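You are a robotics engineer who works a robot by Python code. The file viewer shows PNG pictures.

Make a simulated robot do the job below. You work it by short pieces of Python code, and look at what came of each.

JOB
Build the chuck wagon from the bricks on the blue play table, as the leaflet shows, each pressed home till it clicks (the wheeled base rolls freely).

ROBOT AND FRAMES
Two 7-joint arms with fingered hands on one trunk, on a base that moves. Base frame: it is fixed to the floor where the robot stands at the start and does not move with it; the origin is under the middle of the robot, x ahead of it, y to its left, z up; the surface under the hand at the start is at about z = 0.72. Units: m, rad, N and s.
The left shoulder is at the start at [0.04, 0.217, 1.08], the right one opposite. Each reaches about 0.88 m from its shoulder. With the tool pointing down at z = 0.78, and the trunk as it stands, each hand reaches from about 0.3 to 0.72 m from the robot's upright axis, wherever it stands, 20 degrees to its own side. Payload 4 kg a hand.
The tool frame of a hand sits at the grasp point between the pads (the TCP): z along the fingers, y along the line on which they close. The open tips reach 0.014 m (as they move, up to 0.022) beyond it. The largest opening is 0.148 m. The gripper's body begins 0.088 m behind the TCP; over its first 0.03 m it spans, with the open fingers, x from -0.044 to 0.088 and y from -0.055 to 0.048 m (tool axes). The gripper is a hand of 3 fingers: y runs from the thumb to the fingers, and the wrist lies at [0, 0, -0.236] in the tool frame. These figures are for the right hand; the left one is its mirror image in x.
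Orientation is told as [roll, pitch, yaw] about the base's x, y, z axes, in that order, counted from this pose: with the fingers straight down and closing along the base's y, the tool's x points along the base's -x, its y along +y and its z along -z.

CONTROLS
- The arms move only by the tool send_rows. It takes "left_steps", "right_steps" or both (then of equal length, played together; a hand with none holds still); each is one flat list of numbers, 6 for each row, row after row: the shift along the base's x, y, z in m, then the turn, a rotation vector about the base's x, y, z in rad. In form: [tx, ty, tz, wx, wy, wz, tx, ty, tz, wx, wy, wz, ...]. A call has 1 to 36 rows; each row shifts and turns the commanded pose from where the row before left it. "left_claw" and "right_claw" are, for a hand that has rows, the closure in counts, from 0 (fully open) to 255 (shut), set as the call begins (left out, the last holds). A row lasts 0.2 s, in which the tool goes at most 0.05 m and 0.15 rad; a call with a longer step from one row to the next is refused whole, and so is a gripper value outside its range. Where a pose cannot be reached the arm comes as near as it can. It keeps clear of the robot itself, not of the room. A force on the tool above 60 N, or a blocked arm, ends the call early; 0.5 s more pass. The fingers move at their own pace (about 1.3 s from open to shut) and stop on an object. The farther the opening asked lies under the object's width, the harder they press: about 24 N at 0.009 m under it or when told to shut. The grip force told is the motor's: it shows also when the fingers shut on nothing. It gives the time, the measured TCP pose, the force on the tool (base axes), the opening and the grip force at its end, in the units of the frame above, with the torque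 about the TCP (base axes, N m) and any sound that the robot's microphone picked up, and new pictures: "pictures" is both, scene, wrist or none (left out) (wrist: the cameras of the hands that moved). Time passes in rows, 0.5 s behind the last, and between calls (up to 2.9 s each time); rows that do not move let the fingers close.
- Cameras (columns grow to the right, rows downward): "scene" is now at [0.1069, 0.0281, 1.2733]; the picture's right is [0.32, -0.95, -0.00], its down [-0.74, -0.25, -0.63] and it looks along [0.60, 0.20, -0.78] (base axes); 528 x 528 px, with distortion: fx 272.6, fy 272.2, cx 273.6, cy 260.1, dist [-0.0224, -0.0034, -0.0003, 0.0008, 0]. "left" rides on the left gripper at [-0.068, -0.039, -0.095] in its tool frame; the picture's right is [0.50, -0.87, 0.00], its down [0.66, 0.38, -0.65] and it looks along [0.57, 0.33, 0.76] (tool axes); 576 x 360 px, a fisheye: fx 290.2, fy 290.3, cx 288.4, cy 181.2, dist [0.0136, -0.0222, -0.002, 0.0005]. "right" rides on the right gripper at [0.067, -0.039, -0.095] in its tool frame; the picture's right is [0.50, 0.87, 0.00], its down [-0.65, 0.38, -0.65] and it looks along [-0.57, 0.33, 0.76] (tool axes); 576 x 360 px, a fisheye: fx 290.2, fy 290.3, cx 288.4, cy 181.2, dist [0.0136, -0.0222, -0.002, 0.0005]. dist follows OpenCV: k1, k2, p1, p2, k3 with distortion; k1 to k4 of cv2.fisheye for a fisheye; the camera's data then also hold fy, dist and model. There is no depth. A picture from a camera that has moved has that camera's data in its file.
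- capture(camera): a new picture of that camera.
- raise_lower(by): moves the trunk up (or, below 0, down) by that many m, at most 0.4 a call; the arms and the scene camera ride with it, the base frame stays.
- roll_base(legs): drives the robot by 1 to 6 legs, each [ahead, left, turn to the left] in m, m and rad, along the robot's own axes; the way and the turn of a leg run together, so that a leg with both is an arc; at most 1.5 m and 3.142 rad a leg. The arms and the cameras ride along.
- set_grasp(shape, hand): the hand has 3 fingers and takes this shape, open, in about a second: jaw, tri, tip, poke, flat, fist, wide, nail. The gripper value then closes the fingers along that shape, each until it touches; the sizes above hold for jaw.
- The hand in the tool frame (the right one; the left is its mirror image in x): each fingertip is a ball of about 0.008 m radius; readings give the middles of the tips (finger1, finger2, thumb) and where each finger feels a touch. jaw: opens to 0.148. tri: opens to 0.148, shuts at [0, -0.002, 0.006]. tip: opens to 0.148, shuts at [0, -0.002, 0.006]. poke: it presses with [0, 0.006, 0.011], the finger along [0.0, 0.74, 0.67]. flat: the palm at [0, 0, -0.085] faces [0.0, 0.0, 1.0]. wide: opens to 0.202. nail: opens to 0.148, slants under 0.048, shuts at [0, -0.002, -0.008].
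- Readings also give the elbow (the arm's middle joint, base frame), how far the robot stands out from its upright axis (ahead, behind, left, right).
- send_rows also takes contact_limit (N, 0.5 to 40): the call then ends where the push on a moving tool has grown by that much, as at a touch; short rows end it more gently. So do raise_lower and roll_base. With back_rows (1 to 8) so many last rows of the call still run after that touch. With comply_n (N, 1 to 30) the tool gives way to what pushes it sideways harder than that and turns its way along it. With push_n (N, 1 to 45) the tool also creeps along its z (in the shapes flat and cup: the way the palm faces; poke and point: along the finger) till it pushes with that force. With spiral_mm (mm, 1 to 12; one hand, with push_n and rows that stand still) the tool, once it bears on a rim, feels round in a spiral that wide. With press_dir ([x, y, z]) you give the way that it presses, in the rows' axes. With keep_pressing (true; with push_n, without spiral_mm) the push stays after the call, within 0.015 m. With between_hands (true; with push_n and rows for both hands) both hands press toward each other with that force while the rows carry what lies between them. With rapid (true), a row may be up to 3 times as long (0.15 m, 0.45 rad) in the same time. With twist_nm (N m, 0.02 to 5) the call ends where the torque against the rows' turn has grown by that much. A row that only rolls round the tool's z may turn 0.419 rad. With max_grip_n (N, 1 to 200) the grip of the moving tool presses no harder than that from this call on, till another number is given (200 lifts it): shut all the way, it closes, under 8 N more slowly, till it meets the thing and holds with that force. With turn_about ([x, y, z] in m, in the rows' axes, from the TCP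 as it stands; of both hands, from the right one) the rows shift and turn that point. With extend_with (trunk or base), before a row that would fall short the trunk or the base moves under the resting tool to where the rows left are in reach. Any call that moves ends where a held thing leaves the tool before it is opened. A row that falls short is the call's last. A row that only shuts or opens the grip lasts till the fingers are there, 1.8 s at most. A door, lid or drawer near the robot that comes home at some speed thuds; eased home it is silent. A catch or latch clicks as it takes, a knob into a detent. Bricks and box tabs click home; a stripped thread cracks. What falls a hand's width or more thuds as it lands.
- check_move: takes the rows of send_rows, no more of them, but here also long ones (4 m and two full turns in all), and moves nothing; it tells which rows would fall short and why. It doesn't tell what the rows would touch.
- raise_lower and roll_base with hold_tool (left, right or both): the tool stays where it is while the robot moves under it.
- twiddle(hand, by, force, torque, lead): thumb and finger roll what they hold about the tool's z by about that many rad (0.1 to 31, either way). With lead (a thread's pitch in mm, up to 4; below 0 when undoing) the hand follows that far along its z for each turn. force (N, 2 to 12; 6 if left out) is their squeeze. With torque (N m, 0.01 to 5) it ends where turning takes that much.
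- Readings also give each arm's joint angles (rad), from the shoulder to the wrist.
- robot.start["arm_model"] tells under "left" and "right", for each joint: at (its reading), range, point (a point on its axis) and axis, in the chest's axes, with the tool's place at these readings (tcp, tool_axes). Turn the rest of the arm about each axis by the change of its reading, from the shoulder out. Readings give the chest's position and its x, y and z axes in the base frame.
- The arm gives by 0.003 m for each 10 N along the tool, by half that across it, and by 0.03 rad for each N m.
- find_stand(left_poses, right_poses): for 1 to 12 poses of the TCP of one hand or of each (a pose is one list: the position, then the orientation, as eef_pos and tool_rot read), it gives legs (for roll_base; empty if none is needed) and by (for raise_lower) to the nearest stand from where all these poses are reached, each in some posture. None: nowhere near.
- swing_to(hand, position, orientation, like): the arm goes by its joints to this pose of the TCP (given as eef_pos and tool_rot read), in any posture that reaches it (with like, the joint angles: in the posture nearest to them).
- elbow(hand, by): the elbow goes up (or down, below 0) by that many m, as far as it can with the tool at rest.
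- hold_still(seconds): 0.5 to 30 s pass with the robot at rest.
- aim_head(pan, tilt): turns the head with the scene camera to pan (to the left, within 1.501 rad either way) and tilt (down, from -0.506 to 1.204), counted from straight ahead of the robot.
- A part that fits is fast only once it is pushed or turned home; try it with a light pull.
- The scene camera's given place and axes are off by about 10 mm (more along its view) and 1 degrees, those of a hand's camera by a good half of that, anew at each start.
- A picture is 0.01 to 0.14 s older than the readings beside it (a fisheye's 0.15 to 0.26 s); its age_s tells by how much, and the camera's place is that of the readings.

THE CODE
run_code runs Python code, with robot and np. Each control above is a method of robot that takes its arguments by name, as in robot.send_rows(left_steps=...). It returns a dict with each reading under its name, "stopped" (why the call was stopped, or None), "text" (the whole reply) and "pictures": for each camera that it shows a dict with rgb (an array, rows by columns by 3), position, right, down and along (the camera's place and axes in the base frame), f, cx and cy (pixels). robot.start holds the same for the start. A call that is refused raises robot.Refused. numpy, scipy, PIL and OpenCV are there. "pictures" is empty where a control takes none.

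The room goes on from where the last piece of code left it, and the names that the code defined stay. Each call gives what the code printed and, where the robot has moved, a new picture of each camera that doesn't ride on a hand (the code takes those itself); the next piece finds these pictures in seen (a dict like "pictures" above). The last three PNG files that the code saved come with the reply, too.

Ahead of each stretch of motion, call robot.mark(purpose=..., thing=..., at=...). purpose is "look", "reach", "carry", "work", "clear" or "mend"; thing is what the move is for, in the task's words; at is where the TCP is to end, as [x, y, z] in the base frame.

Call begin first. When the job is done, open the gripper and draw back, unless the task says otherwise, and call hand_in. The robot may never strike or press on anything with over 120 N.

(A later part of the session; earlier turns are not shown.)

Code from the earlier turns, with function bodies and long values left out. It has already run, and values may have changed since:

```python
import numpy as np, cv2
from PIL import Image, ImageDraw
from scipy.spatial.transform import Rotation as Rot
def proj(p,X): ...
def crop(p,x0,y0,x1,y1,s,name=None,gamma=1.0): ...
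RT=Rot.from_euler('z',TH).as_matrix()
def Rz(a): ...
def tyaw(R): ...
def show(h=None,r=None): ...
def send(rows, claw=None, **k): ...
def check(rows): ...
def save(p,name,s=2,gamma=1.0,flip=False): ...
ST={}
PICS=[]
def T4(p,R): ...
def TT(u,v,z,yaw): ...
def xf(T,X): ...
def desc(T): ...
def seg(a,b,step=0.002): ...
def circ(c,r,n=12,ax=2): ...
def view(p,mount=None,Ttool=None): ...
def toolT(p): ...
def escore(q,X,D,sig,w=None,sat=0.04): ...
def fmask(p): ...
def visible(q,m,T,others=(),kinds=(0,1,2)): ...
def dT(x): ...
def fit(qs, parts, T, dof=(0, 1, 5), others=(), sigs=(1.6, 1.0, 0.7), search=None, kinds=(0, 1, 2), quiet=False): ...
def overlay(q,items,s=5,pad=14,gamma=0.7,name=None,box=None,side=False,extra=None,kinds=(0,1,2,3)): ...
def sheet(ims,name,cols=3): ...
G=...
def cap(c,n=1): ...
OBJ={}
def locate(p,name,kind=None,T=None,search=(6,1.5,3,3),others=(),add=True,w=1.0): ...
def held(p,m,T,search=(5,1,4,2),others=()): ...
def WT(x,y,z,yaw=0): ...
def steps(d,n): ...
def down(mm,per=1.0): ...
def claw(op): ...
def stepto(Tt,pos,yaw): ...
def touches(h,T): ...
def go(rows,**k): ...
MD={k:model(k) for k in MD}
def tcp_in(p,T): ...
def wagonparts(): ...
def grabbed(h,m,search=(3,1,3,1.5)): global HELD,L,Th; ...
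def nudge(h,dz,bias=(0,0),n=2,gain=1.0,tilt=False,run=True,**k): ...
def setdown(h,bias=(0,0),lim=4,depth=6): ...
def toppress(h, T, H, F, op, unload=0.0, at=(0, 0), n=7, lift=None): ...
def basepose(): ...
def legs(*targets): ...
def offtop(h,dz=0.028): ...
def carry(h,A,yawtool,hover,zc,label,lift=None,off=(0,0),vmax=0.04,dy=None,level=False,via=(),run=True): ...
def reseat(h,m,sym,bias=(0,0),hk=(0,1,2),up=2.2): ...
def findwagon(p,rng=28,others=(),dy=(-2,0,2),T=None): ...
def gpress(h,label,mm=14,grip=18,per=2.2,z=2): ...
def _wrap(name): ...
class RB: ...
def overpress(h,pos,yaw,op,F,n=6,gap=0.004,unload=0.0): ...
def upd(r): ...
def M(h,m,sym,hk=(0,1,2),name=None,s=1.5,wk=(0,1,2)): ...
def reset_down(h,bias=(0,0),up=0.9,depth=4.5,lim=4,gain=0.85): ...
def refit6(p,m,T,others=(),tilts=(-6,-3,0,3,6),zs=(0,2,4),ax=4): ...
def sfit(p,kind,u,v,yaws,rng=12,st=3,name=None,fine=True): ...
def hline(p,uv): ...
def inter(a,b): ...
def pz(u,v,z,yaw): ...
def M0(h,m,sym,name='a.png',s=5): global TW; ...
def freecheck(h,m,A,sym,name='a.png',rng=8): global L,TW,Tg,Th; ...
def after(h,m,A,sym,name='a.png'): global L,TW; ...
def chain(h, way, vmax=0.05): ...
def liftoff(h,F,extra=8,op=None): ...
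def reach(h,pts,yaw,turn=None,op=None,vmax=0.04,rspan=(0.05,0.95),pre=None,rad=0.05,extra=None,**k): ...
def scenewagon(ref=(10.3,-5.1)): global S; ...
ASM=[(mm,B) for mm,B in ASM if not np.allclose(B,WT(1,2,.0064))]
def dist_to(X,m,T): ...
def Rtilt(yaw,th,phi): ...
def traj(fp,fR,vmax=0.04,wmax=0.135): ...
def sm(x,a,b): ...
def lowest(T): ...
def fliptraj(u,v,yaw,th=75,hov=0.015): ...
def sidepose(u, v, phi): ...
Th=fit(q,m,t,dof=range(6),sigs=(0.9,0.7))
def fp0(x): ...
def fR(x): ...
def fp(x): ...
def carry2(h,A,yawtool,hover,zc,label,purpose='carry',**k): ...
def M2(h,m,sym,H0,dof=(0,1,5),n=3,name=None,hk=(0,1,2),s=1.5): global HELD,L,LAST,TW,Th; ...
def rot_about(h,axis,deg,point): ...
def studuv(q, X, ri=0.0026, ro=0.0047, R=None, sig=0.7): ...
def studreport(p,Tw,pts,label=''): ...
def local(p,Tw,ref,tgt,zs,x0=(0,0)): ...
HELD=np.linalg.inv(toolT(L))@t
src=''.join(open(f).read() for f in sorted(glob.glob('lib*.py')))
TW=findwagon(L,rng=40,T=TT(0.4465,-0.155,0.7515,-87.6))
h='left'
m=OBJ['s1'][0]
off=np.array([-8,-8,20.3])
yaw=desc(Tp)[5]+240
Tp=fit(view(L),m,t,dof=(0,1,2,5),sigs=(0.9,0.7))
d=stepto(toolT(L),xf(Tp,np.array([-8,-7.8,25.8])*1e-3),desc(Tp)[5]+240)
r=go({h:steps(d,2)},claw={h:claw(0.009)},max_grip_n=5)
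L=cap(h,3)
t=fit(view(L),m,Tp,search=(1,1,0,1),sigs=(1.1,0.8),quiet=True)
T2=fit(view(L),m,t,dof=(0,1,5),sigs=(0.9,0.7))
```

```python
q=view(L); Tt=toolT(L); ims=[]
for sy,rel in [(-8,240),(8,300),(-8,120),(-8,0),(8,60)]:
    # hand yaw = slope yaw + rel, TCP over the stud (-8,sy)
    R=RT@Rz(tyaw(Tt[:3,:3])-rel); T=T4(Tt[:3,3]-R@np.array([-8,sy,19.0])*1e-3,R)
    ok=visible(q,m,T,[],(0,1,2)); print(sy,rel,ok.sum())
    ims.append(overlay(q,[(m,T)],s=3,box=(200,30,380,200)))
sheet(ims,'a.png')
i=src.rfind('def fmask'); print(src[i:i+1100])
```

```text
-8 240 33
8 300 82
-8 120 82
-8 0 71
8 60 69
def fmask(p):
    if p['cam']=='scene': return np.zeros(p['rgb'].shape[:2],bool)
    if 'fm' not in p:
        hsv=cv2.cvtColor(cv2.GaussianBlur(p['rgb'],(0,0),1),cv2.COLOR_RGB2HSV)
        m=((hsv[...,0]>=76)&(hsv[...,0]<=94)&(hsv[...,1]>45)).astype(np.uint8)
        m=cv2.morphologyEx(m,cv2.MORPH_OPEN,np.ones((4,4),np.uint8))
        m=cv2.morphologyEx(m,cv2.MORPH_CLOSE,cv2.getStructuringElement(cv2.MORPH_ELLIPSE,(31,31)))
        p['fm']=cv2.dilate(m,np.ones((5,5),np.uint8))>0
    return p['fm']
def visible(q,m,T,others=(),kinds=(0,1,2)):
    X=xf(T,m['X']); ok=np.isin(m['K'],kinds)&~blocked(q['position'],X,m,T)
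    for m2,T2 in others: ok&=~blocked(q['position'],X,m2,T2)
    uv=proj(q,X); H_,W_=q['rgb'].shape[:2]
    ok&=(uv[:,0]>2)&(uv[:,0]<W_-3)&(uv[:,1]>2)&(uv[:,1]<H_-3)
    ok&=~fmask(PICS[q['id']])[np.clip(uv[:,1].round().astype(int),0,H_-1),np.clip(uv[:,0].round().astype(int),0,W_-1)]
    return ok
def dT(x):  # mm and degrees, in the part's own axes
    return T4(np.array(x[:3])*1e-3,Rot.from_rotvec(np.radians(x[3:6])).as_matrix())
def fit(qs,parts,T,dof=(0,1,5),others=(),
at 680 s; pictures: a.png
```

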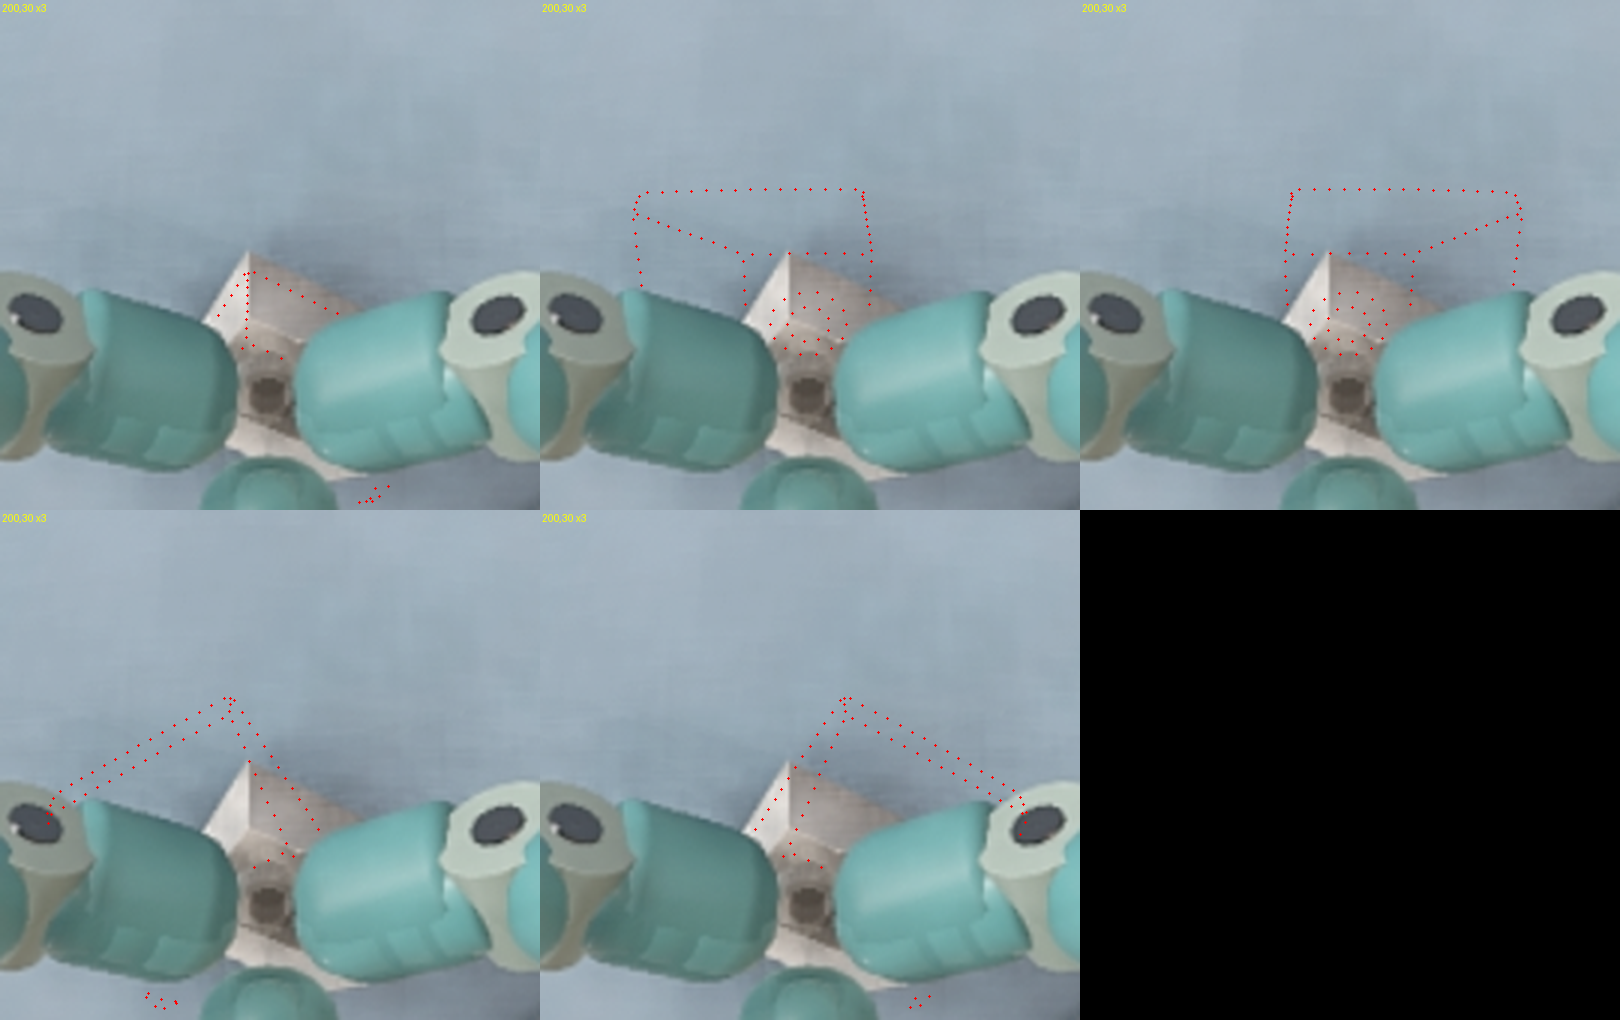

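```python
_fmask=fmask
def fmask(p):
    if p['cam']=='scene' or 'fm' in p: return _fmask(p)
    s=p['st']; c=p['cam']
    if s[c+'_opening']<0.016 and np.mean(np.array(s[c+'_fingertips'])[:,2])<0:
        hsv=cv2.cvtColor(cv2.GaussianBlur(p['rgb'],(0,0),1),cv2.COLOR_RGB2HSV)
        k=((hsv[...,0]>=76)&(hsv[...,0]<=94)&(hsv[...,1]>60)).astype(np.uint8); k=cv2.morphologyEx(k,cv2.MORPH_OPEN,np.ones((6,6),np.uint8))
        k=cv2.dilate(k,cv2.getStructuringElement(cv2.MORPH_ELLIPSE,(6,6)))>0
        k[118:,:240]=True; k[118:,338:]=True; k[172:,:]=True; p['fm']=k; return k
    return _fmask(p)
Tp=T2; yaw=-86.4+300
d=stepto(toolT(L),xf(Tp,np.array([-8,7.8,26])*1e-3),yaw); rows=steps(d,9)
print(check({h:rows}))
r=go({h:rows},claw={h:claw(0.009)},max_grip_n=12); show(h,r)
L=cap(h,3); t=fit(view(L),m,Tp,search=(2,1,2,1),sigs=(1.1,0.8),quiet=True); Tp=fit(view(L),m,t,dof=(0,1,2,5),sigs=(0.9,0.7)); print(tcp_in(L,Tp))
print((xf(np.linalg.inv(Tp)@toolT(L),np.array(ST[h+'_fingertips']))*1000).round(1))
overlay(view(L),[(m,Tp)],s=5,name='a.png',box=(200,50,380,200))
```

```text
{'left': 'every row is in reach'}
True
left uvz [0.6927 0.2442 0.7451] rpy [  -0.06   -0.11 -146.09] F [0.5, -0.8, -0.4] T [0.0, 0.04, -0.01] open 0.0094 grip 0.0 j [1.299, 0.494, -1.323, 0.981, -2.421, 1.854, 1.983]
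    tips [[-0.0111, 0.008, -0.009], [0.0106, 0.0052, -0.0084], [0.0001, -0.0138, -0.0083]] {}
t 682.3 stopped None
fit slope [686.18 234.99 718.3    0.     0.   -85.25] n 103 score 0.767
[-6.9316  8.0431 25.6456]
[[  5.5   2.3  34.7]
 [ -7.5  19.9  34. ]
 [-19.    1.4  34. ]]
at 682 s; pictures: scene, a.png
```

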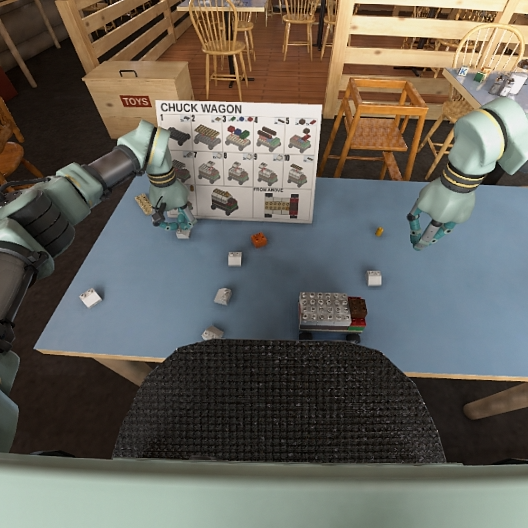

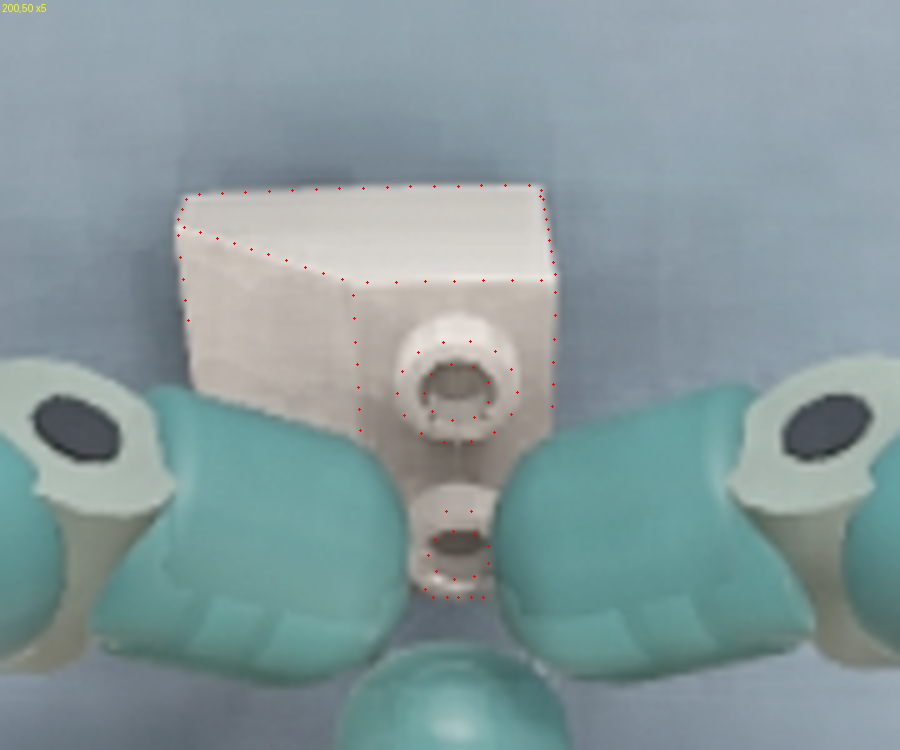

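```python
e=tcp_in(L,Tp)-[-8,7.8,0]; c=np.r_[-Tp[:3,:3]@np.r_[e[:2],0]*1e-3,0,0,np.radians(1.0)]
r=send({h:np.r_[[c+[0,0,-0.001,0,0,0]],down(8,0.9)]},contact_limit=2); show(h,r)
L=cap(h,3); t=fit(view(L),m,Tp,search=(1,1,0,1),sigs=(1.1,0.8),quiet=True); Tp=fit(view(L),m,t,dof=(0,1,2,5),sigs=(0.9,0.7)); print(tcp_in(L,Tp))
touches(h,np.linalg.inv(toolT(L))@Tp)
overlay(view(L),[(m,Tp)],s=5,name='a.png',box=(200,50,380,200))
```

```text
STOPPED stopped in row 10 (left hand): the force on the tool changed by as much as was asked; the commanded pose now lies on the row's line, as far along as the tool got
left uvz [0.693  0.2446 0.7386] rpy [  -0.17   -0.29 -145.52] F [0.0, 0.8, 0.3] T [0.01, -0.01, -0.04] open 0.0094 grip 0.0 j [1.29, 0.49, -1.321, 0.97, -2.421, 1.843, 1.99]
    tips [[-0.0106, 0.0056, -0.0079], [0.0106, 0.0052, -0.0084], [-0.0001, -0.0109, -0.0085]] {'left_touch': [[-0.0057, 0.0063, -0.0013], None, [-0.0009, -0.0069, -0.0009]]}
t 684.8 stopped stopped in row 10 (left hand): the force on the tool changed by as much as was asked; the commanded pose now lies on the row's line, as far along as the tool got
fit slope [686.59 235.23 718.67   0.     0.   -85.19] n 84 score 0.807
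[-7.9883  8.1014 19.1414]
   tip [ 2.1  1.7 27.1] touch [ 0.3  6.3 20.4]
   tip [-8.7 19.9 27.5] touch None
   tip [-17.4   2.7  27.7] touch [-13.5   3.9  20.1]
at 685 s; pictures: scene, a.png
```

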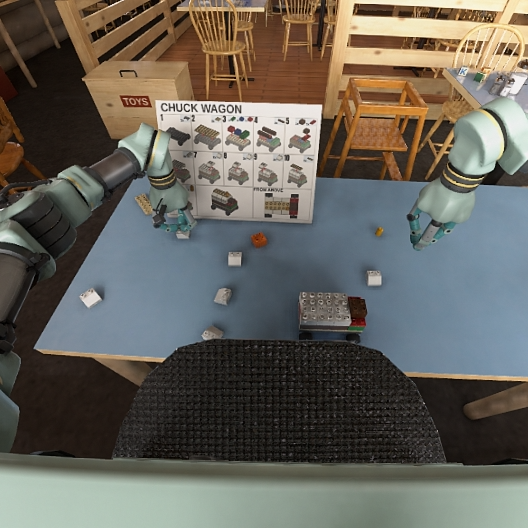

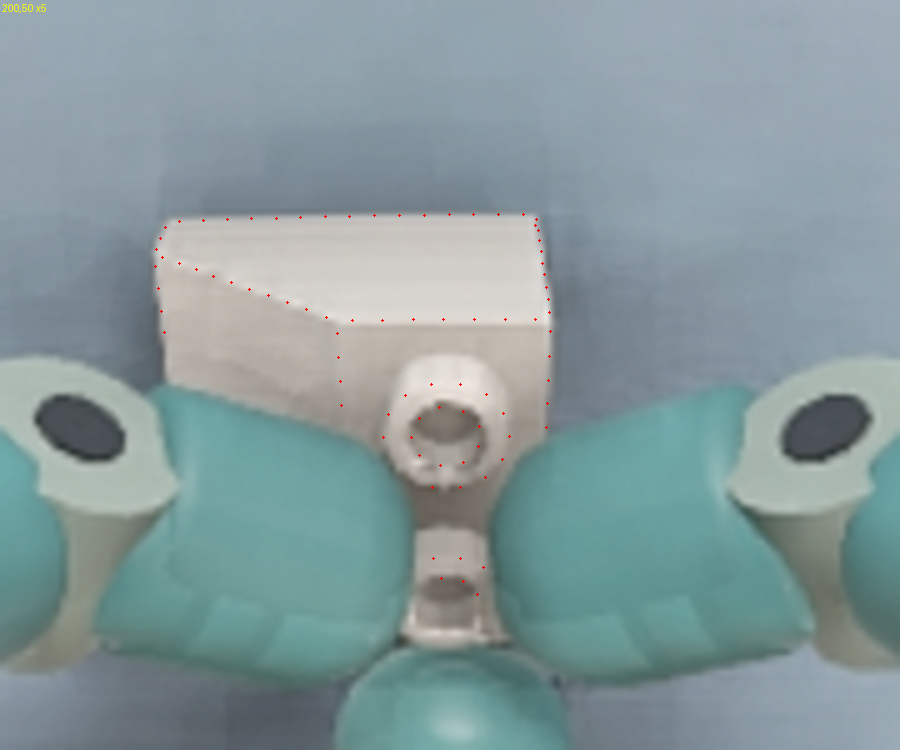

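```python
r=go({h:np.array([[0,0,0.0003,0,0,0],[0,0,0,0,0,0]])},claw={h:255},max_grip_n=14); show(h,r)
grabbed(h,m,search=(2,1,2,1))
overlay(view(L),[(m,Th)],s=5,name='a.png',box=(200,50,380,200))
```

```text
left uvz [0.6913 0.2443 0.7399] rpy [  -0.17   -0.23 -145.52] F [0.1, -0.7, 3.7] T [-0.01, 0.02, -0.01] open 0.0043 grip 8.1 j [1.292, 0.492, -1.321, 0.974, -2.421, 1.845, 1.991]
    tips [[-0.0092, 0.0039, -0.0085], [0.0092, 0.0052, -0.0082], [0.0, -0.0113, -0.0078]] {'left_touch': [[-0.0045, 0.0021, -0.0019], [0.0041, 0.0033, -0.0017], [-0.0001, -0.0053, -0.0021]]}
t 685.9 stopped None
fit slope [686.13 235.12 719.62   0.03  -0.12 -84.57] n 77 score 0.881
held [-9.9465  3.1287 20.0775]
   tip [ 0.4  1.1 28.6] touch [-3.5  4.4 22. ]
   tip [-7.4 17.9 28.2] touch [-6.6 12.5 21.7]
   tip [-17.4   1.8  27.9] touch [-12.1   4.6  22.2]
at 686 s; pictures: scene, a.png
```

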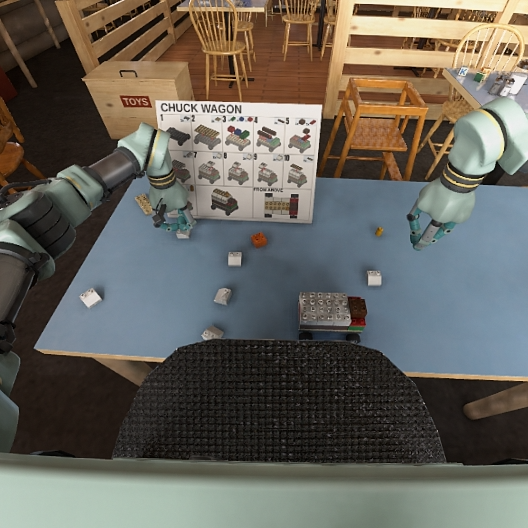

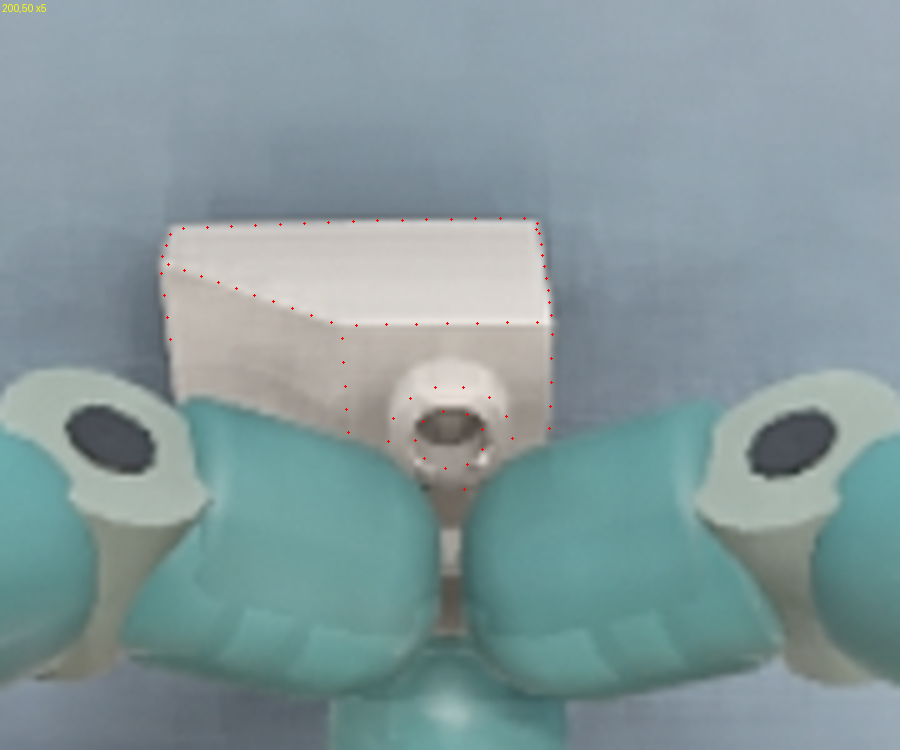

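```python
A=WT(5,1,.0448,-90); SYM=360
robot.mark(purpose='carry',thing='white slope brick',at=xf(TW@A,[-0.008,0.008,0.023]).tolist())
r=go({h:down(-16,6)}); show(h,r)
L=cap(h,3); Th=held(L,m,toolT(L)@HELD,search=(1,1,1,1)); HELD=np.linalg.inv(toolT(L))@Th; print(HELD[:3,3]*1000); touches(h,HELD)
overlay(view(L),[(m,Th)],s=5,name='a.png',box=(200,50,380,200))
```

```text
left uvz [0.6927 0.2436 0.754 ] rpy [  -0.17   -0.29 -145.52] F [0.1, 0.7, -0.4] T [0.01, 0.0, -0.01] open 0.0037 grip 10.1 j [1.318, 0.503, -1.33, 0.995, -2.417, 1.874, 1.988]
    tips [[-0.0092, 0.0039, -0.0085], [0.0092, 0.0052, -0.0082], [0.0, -0.0113, -0.0078]] {'left_touch': [[-0.0041, 0.0019, -0.0011], [0.0042, 0.0024, -0.0012], [-0.0001, -0.0037, -0.0014]]}
t 687.1 stopped None
fit slope [686.8  234.18 732.79  -1.85  -2.64 -85.33] n 75 score 0.962
[-10.5879   3.7807  21.1364]
   tip [ 0.8  0.5 29.7] touch [-3.8  4.1 22.6]
   tip [-7.2 17.1 30.2] touch [-7.5 11.5 23. ]
   tip [-17.    0.9  29.8] touch [-10.6   4.8  23.2]
at 687 s; pictures: scene, a.png
```

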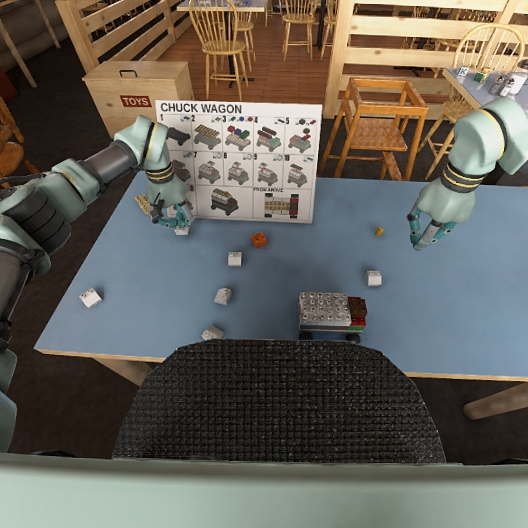

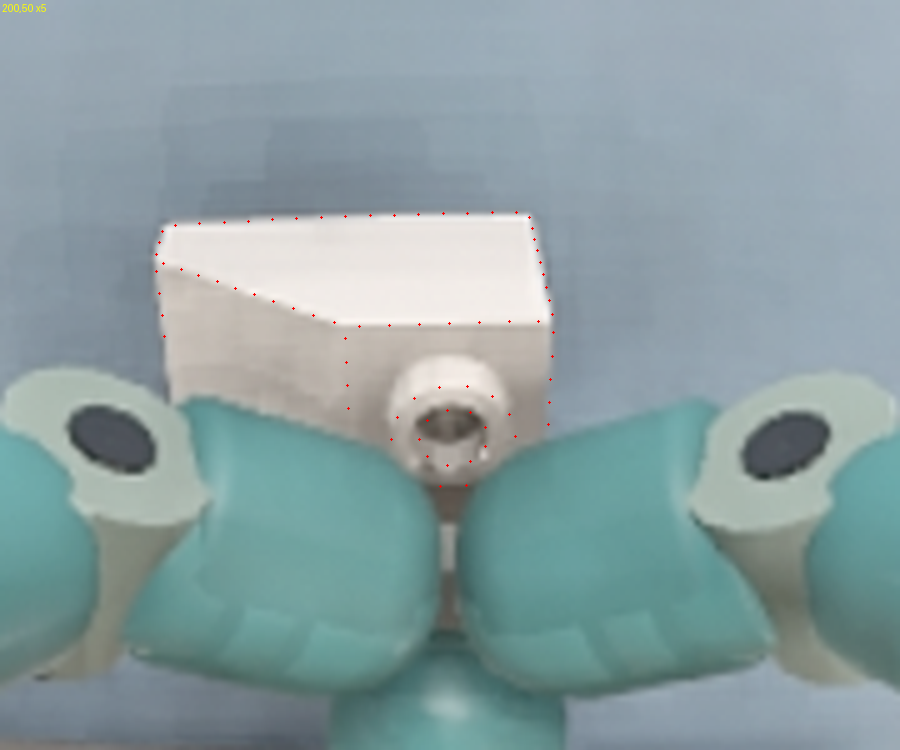

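```python
L0=L; L=cap(h,4); t=held(L,m,toolT(L)@HELD,search=(1,1,1,1)); print((np.linalg.inv(toolT(L))@t)[:3,3]*1000)
a=L0['rgb'].astype(float); b=L['rgb'].astype(float)
for box in [(225,88,320,120),(275,118,305,150)]:
    x0,y0,x1,y1=box; A_=cv2.cvtColor(L0['rgb'],cv2.COLOR_RGB2GRAY)[y0:y1,x0:x1].astype(np.float32); B_=cv2.cvtColor(L['rgb'],cv2.COLOR_RGB2GRAY)[y0:y1,x0:x1].astype(np.float32)
    w=np.eye(2,3,dtype=np.float32); print(cv2.findTransformECC(A_,B_,w,cv2.MOTION_TRANSLATION)[1][:,2])
sheet([crop(p,215,75,335,185,5) for p in (PICS[L0['id']-1],L0,L)],'a.png')
```

```text
fit slope [686.87 234.18 732.59  -1.94  -2.66 -85.31] n 76 score 0.968
[-10.5306   3.821   21.3396]
[ 0.0045 -0.0019]
[0.0078 0.004 ]
at 687 s; pictures: a.png
```

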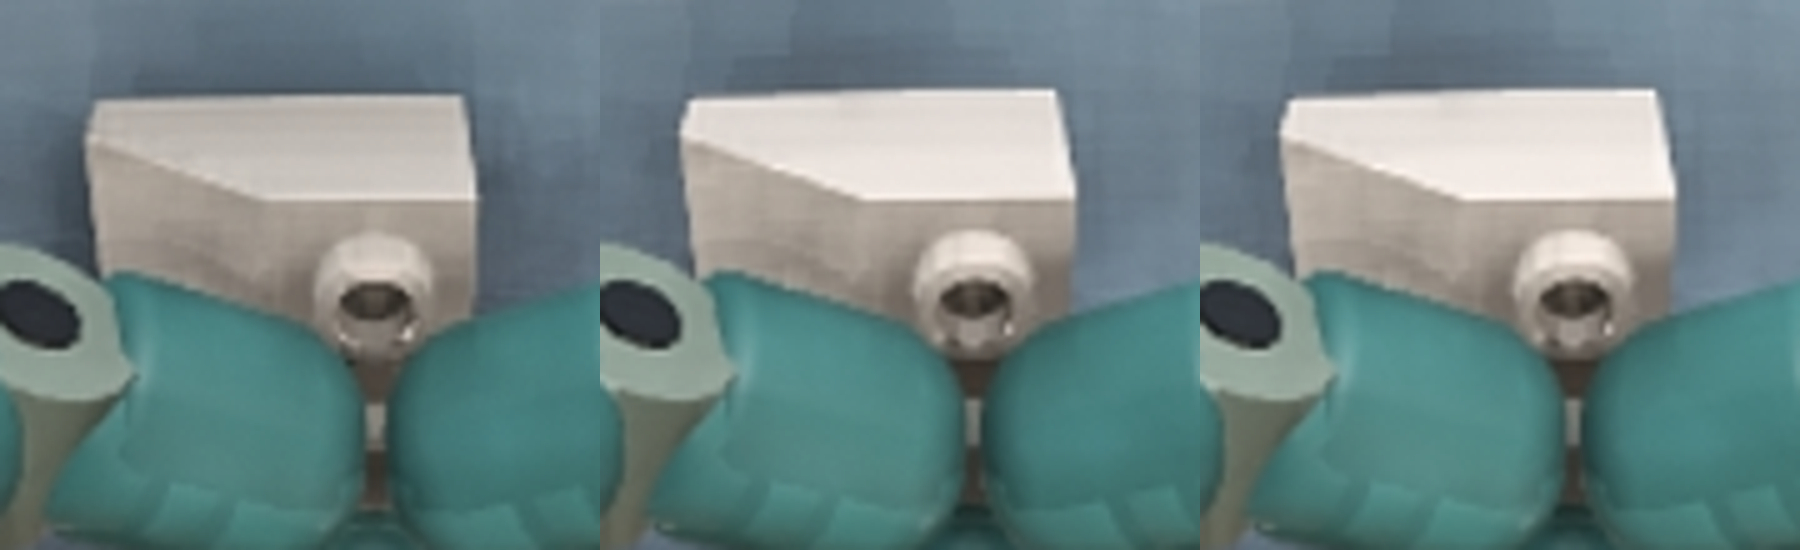

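```python
TW=TT(0.4467,-0.1445,0.7515,-88.0)
carry(h,A,122,0.013,0.815,'white slope brick',off=(-4,0),level=True,vmax=0.036)
L=cap(h,3); Th=held(L,m,toolT(L)@HELD,search=(1,1,1,1)); HELD=np.linalg.inv(toolT(L))@Th; print(HELD[:3,3]*1000); touches(h,HELD)
TW=findwagon(L,rng=8,others=[(m,Th)]); overlay(view(L),[(m,Th)]+wagonparts(),s=3,name='a.png')
```

```text
tool yaw -145.58704532255916 -> -238.24425596180953 17 rows; tilt [-1.  -3.1  0. ]
{'left': 'every row is in reach'}
left uvz [ 0.4381 -0.1642  0.8321] rpy [ -1.15   2.92 122.11] F [0.2, -0.4, 0.0] T [0.0, -0.01, 0.01] open 0.0029 grip 9.7 j [1.457, -0.084, -1.522, 1.82, -2.386, 2.004, 1.737]
    tips [[-0.0092, 0.0039, -0.0085], [0.008, 0.0054, -0.0082], [0.0001, -0.0089, -0.0079]] {'left_touch': [[-0.0033, 0.0024, -0.0009], [0.0052, 0.0019, -0.0016], [-0.0004, -0.0037, -0.002]]}
t 691.2 stopped None
fit slope [ 430.32 -157.04  810.1    -1.4     2.35  179.89] n 72 score 0.765
[-11.2212   2.4757  20.5378]
   tip [ 0.2  0.8 29.1] touch [-4.2  5.4 21.8]
   tip [-7.7 16.2 29.7] touch [-9.2 12.3 22.9]
   tip [-15.6   1.9  28.6] touch [-10.9   4.6  22.9]
fit base [ 446.26 -148.92  751.29    0.      0.    -87.76] n 471 score 0.668
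at 691 s; pictures: scene, a.png
```

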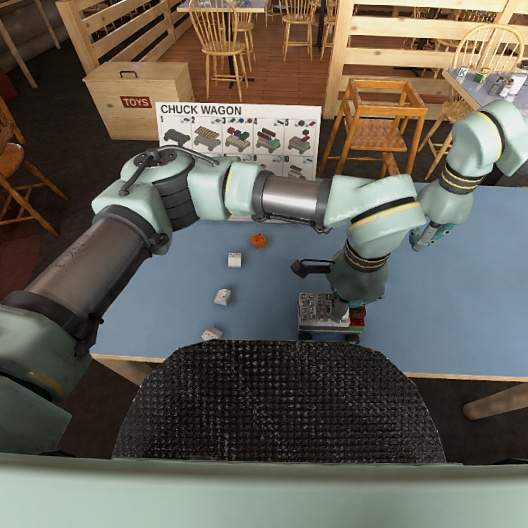

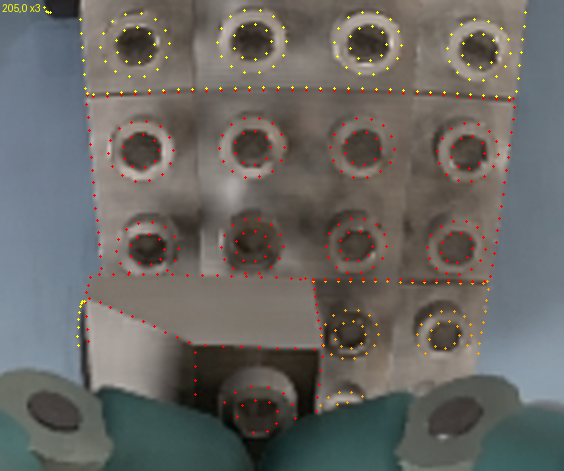

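```python
def enh(p,box,s=6,items=(),lo=1,hi=99):
    x0,y0,x1,y1=box; a=p['rgb'][y0:y1,x0:x1].astype(np.float32); g=a.mean(2); l,u=np.percentile(g,[lo,hi])
    im=Image.fromarray((np.clip((a-l)/(u-l),0,1)**0.85*255).astype(np.uint8)).resize(((x1-x0)*s,(y1-y0)*s),Image.BICUBIC); d=ImageDraw.Draw(im); q=view(p)
    for i,(mm,T) in enumerate(items):
        ok=visible(q,mm,T,[it for j,it in enumerate(items) if j!=i],(0,1,2,3))
        for x,y in (proj(q,xf(T,mm['X'][ok]))-[x0,y0]+.5)*s: d.ellipse([x-1,y-1,x+1,y+1],fill='red' if i==0 else 'yellow')
    return im
B=(220,60,340,165)
sheet([enh(L,B,7),enh(L,B,7,[(m,Th)]+wagonparts())],'a.png',cols=2)
```

```text
at 691 s; pictures: a.png
```

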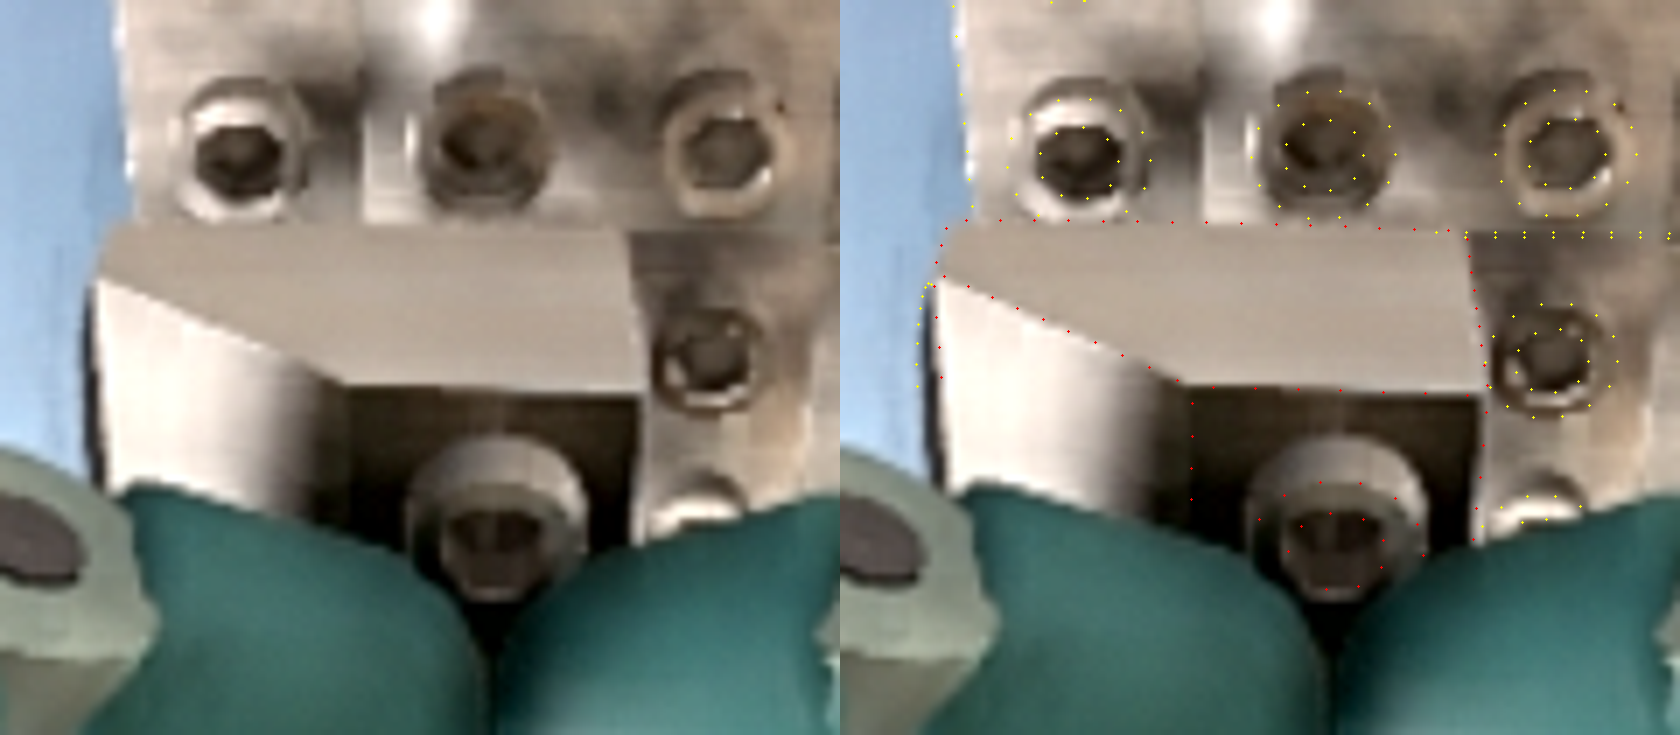

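```python
def dense(m):
    # finer edge points for the slope, with the stud's foot ring as well
    a,b,H,lip=m['a'],m['b'],m['H'],G['lip']; poly=[(-a,0),(a,0),(a,lip),(0,H),(-a,H)]; E=[];K=[]
    for i in range(5):
        p,q=poly[i],poly[(i+1)%5]
        for y in(-b,b): E.append(seg([p[0],y,p[1]],[q[0],y,q[1]],0.0007)); K.append(0)
        E.append(seg([p[0],-b,p[1]],[p[0],b,p[1]],0.0007)); K.append(0)
    for x,y,z in m['studs']:
        E.append(circ([x,y,H+G['hs']],G['rs'],36)); K.append(1); E.append(circ([x,y,H+G['hs']],G['ri'],20)); K.append(2); E.append(circ([x,y,H+0.00005],G['rs']+0.00005,36)); K.append(0)
    d=dict(m); d['X']=np.vstack([e[0] for e in E]); d['D']=np.vstack([e[1] for e in E]); d['K']=np.concatenate([np.full(len(e[0]),k) for e,k in zip(E,K)]); return d
SD=dense(MD['slope'])
pv=np.array([-8,8,21.0])*1e-3
for i in range(len(PICS)-4,len(PICS)):
    p=PICS[i]
    if p['cam']!='left': continue
    t=fit(view(p),SD,toolT(p)@HELD,dof=range(6),sigs=(1.3,0.9,0.7)); Hh=np.linalg.inv(toolT(p))@t
    print(i,'pivot in tool',(xf(Hh,pv)*1000).round(2),'rot',np.degrees(Rot.from_matrix(Hh[:3,:3]@HELD[:3,:3].T).as_rotvec()).round(2))
sheet([enh(L,B,7,[(SD,t)])],'a.png',cols=1)
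```

```text
fit slope [686.1  235.03 719.7    0.02  -0.3  -84.73] n 237 score 0.863
271 pivot in tool [ 0.86 -0.04 -0.99] rot [-1.89  2.89 -3.11]
fit slope [686.57 234.28 733.28  -1.62  -1.85 -85.22] n 237 score 0.945
272 pivot in tool [0.95 0.22 0.12] rot [-2.45  0.74 -2.69]
fit slope [686.58 234.28 733.26  -1.62  -1.85 -85.22] n 236 score 0.954
273 pivot in tool [0.95 0.23 0.13] rot [-2.45  0.73 -2.69]
fit slope [ 430.26 -157.06  809.85   -1.53    1.94 -179.91] n 230 score 0.783
274 pivot in tool [0.93 0.49 0.38] rot [-0.27 -0.34 -0.22]
at 691 s; pictures: a.png
```

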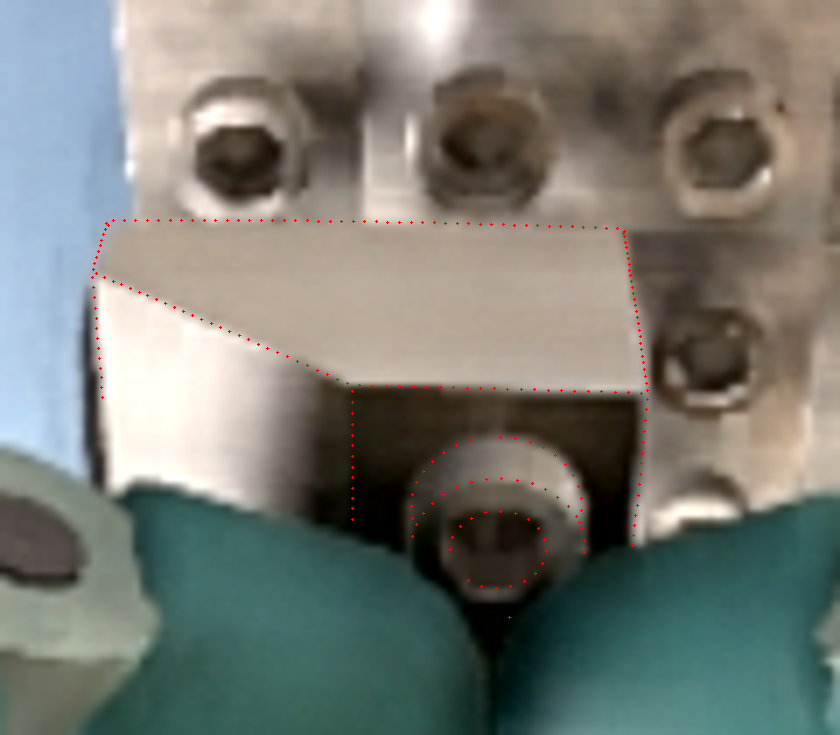

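```python
m=SD; HELD=np.linalg.inv(toolT(L))@t
def MS(name='a.png',s=1.5,n=3):
    global TW,HELD,LAST,L,Th
    L=p=cap(h,n); Tt=toolT(p); q=view(p)
    Th=fit(q,m,Tt@HELD,dof=range(6),sigs=(1.3,0.9,0.7)); HELD=np.linalg.inv(Tt)@Th; o=[(m,Th)]
    t=fit(q,ASM,TW,search=(s,0.75,0.5,0.5),sigs=(1.3,0.9),others=o,quiet=True); TW=fit(q,ASM,t,dof=(0,1,2,5),sigs=(0.9,0.7),others=o)
    Tg=TW@A; E=np.linalg.inv(TW)@Th
    rv=np.degrees(Rot.from_matrix(E[:3,:3]@A[:3,:3].T).as_rotvec()); off=(E[:3,3]-A[:3,3])*1000
    print('OFF mm',off.round(2),'deg',rv.round(2),'| pivot',(xf(HELD,pv)*1000).round(2))
    if name: enh(L,(200,0,380,170),5,[(m,Th)]+wagonparts()).save(name)
    LAST=dict(p=p,Tt=Tt,Th=Th,Tg=Tg,off=off,rv=rv); return LAST
MS(None)
i=src.rfind('def correction'); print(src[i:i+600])
nudge(h,0.0064,bias=(-0.6,0),n=3,tilt=True); MS()
```

```text
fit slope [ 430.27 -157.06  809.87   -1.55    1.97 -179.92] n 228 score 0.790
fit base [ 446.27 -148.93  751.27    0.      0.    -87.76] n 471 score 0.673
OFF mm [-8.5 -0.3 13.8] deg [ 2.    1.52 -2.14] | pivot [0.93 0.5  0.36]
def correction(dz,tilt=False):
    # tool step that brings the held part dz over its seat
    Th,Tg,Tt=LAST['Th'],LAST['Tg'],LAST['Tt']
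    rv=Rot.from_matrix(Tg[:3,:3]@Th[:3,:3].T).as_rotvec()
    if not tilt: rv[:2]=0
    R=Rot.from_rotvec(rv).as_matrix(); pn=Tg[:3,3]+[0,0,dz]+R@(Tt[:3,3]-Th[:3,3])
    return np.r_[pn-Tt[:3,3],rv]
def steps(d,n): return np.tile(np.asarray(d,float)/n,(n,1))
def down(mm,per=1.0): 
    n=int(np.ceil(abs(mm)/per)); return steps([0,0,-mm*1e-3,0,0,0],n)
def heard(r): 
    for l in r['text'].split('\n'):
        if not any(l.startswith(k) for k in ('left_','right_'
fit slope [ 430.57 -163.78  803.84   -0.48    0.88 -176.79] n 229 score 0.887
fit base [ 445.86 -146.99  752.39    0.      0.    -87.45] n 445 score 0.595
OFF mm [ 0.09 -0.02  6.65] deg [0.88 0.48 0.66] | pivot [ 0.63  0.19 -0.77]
at 693 s; pictures: scene, a.png
```

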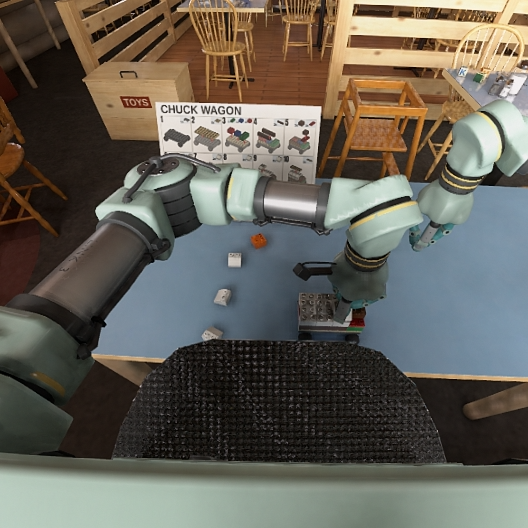

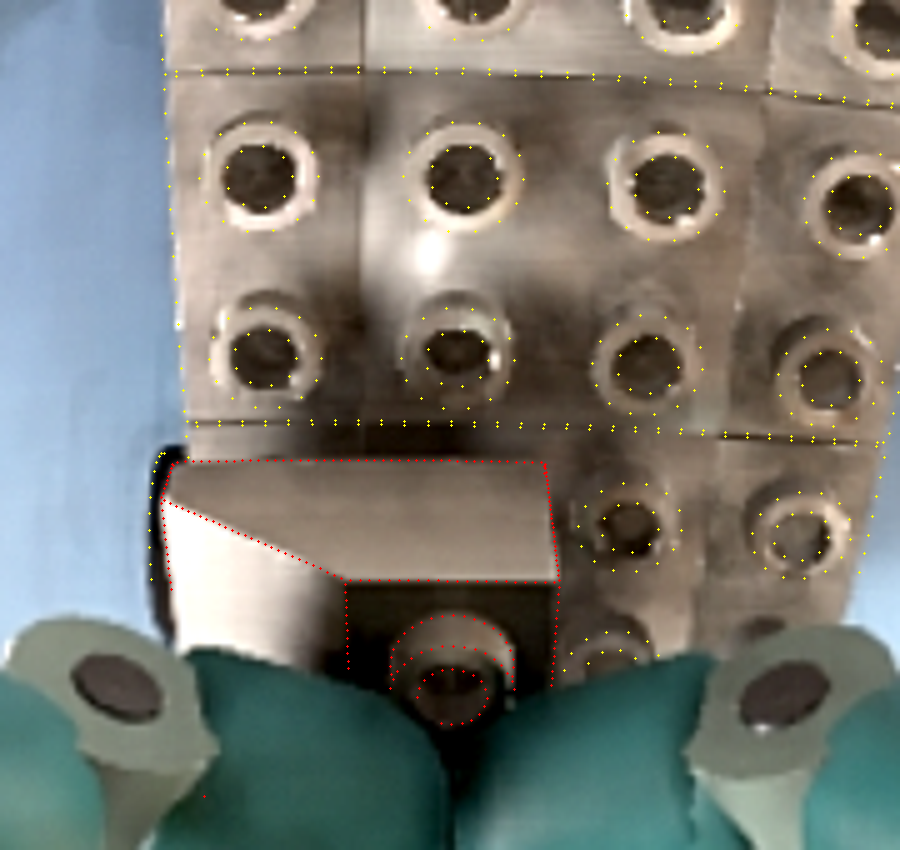

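```python
setdown(h,bias=(0,0),lim=3,depth=6.5); MS(); touches(h,HELD)
```

```text
STOPPED stopped in row 9 (left hand): the force on the tool changed by as much as was asked; the commanded pose now lies on the row's line, as far along as the tool got
left uvz [ 0.4393 -0.1683  0.8218] rpy [  1.2    3.04 123.48] F [0.0, 0.5, 1.5] T [-0.01, 0.01, 0.01] open 0.0031 grip 13.9 j [1.421, -0.082, -1.515, 1.787, -2.382, 1.977, 1.738]
    tips [[-0.0081, 0.0045, -0.0079], [0.0085, 0.0047, -0.0082], [0.0001, -0.0101, -0.0082]] {'left_touch': [[-0.0033, 0.0025, -0.002], [0.0042, 0.0032, -0.001], [-0.0007, -0.0051, -0.0008]]}
t 695.3 stopped stopped in row 9 (left hand): the force on the tool changed by as much as was asked; the commanded pose now lies on the row's line, as far along as the tool got
fit slope [ 431.85 -162.84  801.66    2.24    0.9  -176.44] n 224 score 0.762
fit base [ 446.97 -148.05  751.4     0.      0.    -87.82] n 460 score 0.652
OFF mm [-1.8   0.33  5.47] deg [ 0.93 -2.22  1.36] | pivot [ 0.27 -0.   -2.04]
   tip [ 0.   2.9 26.8] touch [-4.1  6.2 20.9]
   tip [-8.1 17.4 27.3] touch [-7.2 13.  20. ]
   tip [-16.7   2.7  27. ] touch [-11.9   4.6  19.7]
at 695 s; pictures: scene, a.png
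```

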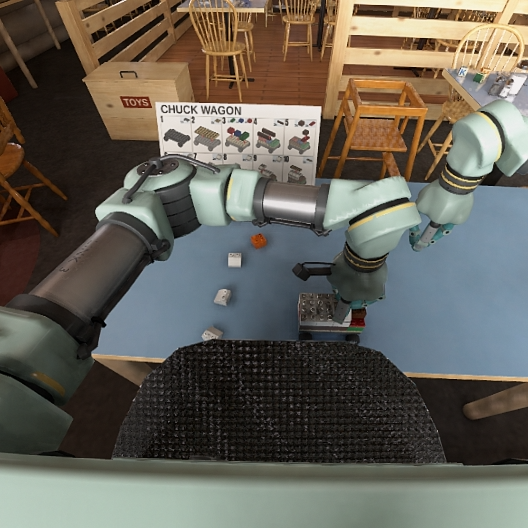

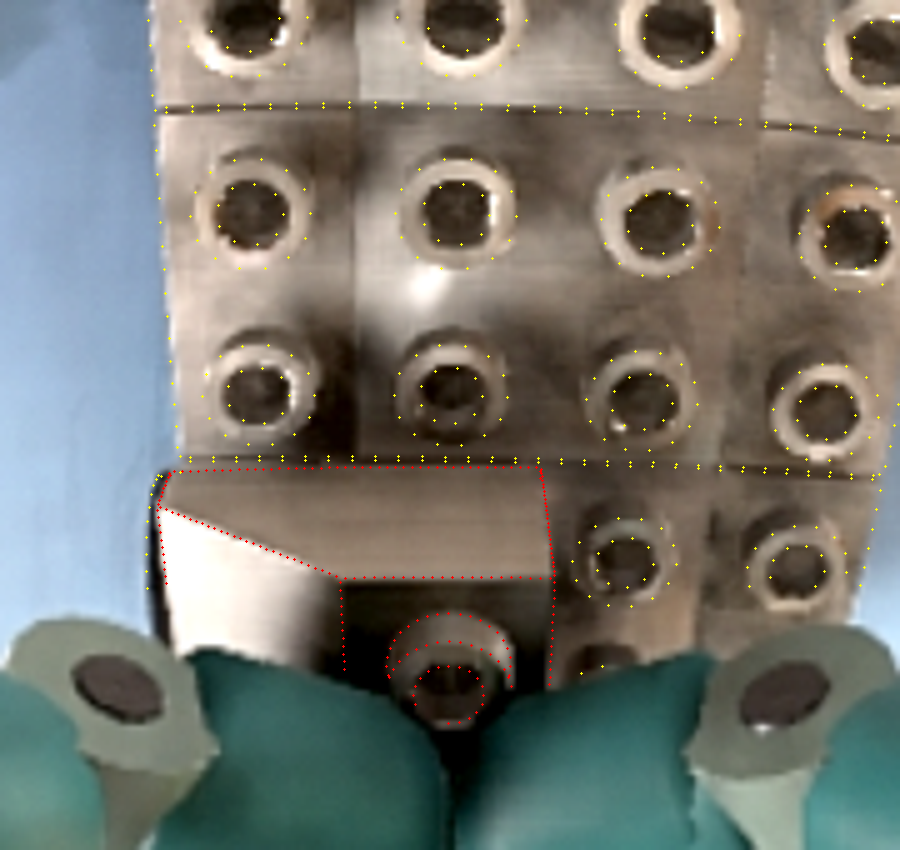

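```python
def zscan(zs=(2.0,2.7,3.3,4.0,4.7),dof=(0,1,5),p=None):
    p=p or L; q=view(p); out={}
    for z in zs:
        t0=TW@dT([0,0,z,0,0,0])@A
        t=fit(q,m,t0,dof=dof,search=(2,0.5,2,1),sigs=(1.0,0.8,0.7),quiet=True); ok=visible(q,m,t,[]); s=escore(q,xf(t,m['X'][ok]),m['D'][ok]@t[:3,:3].T,0.7)/ok.sum()
        E=np.linalg.inv(TW)@t; rv=np.degrees(Rot.from_matrix(E[:3,:3]@A[:3,:3].T).as_rotvec()); off=(E[:3,3]-A[:3,3])*1000
        print(z,'off',off.round(2),'deg',rv.round(2),'score %.3f'%s,'pivot',(xf(np.linalg.inv(toolT(p))@t,pv)*1000).round(2)); out[z]=t
    return out
o=zscan(); o2=zscan(dof=(0,1,3,4,5))
sheet([enh(L,B,7),enh(L,B,7,[(m,o[4.0])]+wagonparts())],'a.png',cols=2)
```

```text
2.0 off [-0.62 -0.05  2.  ] deg [0.   0.   1.15] score 0.721 pivot [1.76 1.02 1.95]
2.7 off [-1.03 -0.05  2.7 ] deg [0.   0.   1.06] score 0.740 pivot [1.45 0.83 1.23]
3.3 off [-1.35  0.09  3.3 ] deg [0.   0.   1.34] score 0.748 pivot [1.27 0.51 0.61]
4.0 off [-1.74  0.16  4.  ] deg [0.   0.   1.34] score 0.742 pivot [ 1.01  0.26 -0.11]
4.7 off [-2.06  0.15  4.7 ] deg [0.   0.   1.16] score 0.736 pivot [ 0.78  0.15 -0.83]
2.0 off [-0.24 -0.57  2.  ] deg [-1.71 -0.71  0.07] score 0.748 pivot [1.96 1.2  2.11]
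2.7 off [-0.52 -0.38  2.7 ] deg [-1.28 -1.13  0.41] score 0.754 pivot [1.63 0.89 1.27]
3.3 off [-0.78 -0.28  3.3 ] deg [-0.95 -1.45  0.58] score 0.757 pivot [1.33 0.69 0.56]
4.0 off [-1.09 -0.1   4.  ] deg [-0.43 -1.79  0.75] score 0.762 pivot [ 0.98  0.47 -0.29]
4.7 off [-1.44  0.19  4.7 ] deg [ 0.85 -2.02  1.23] score 0.763 pivot [ 0.55  0.32 -1.22]
at 695 s; pictures: a.png
```

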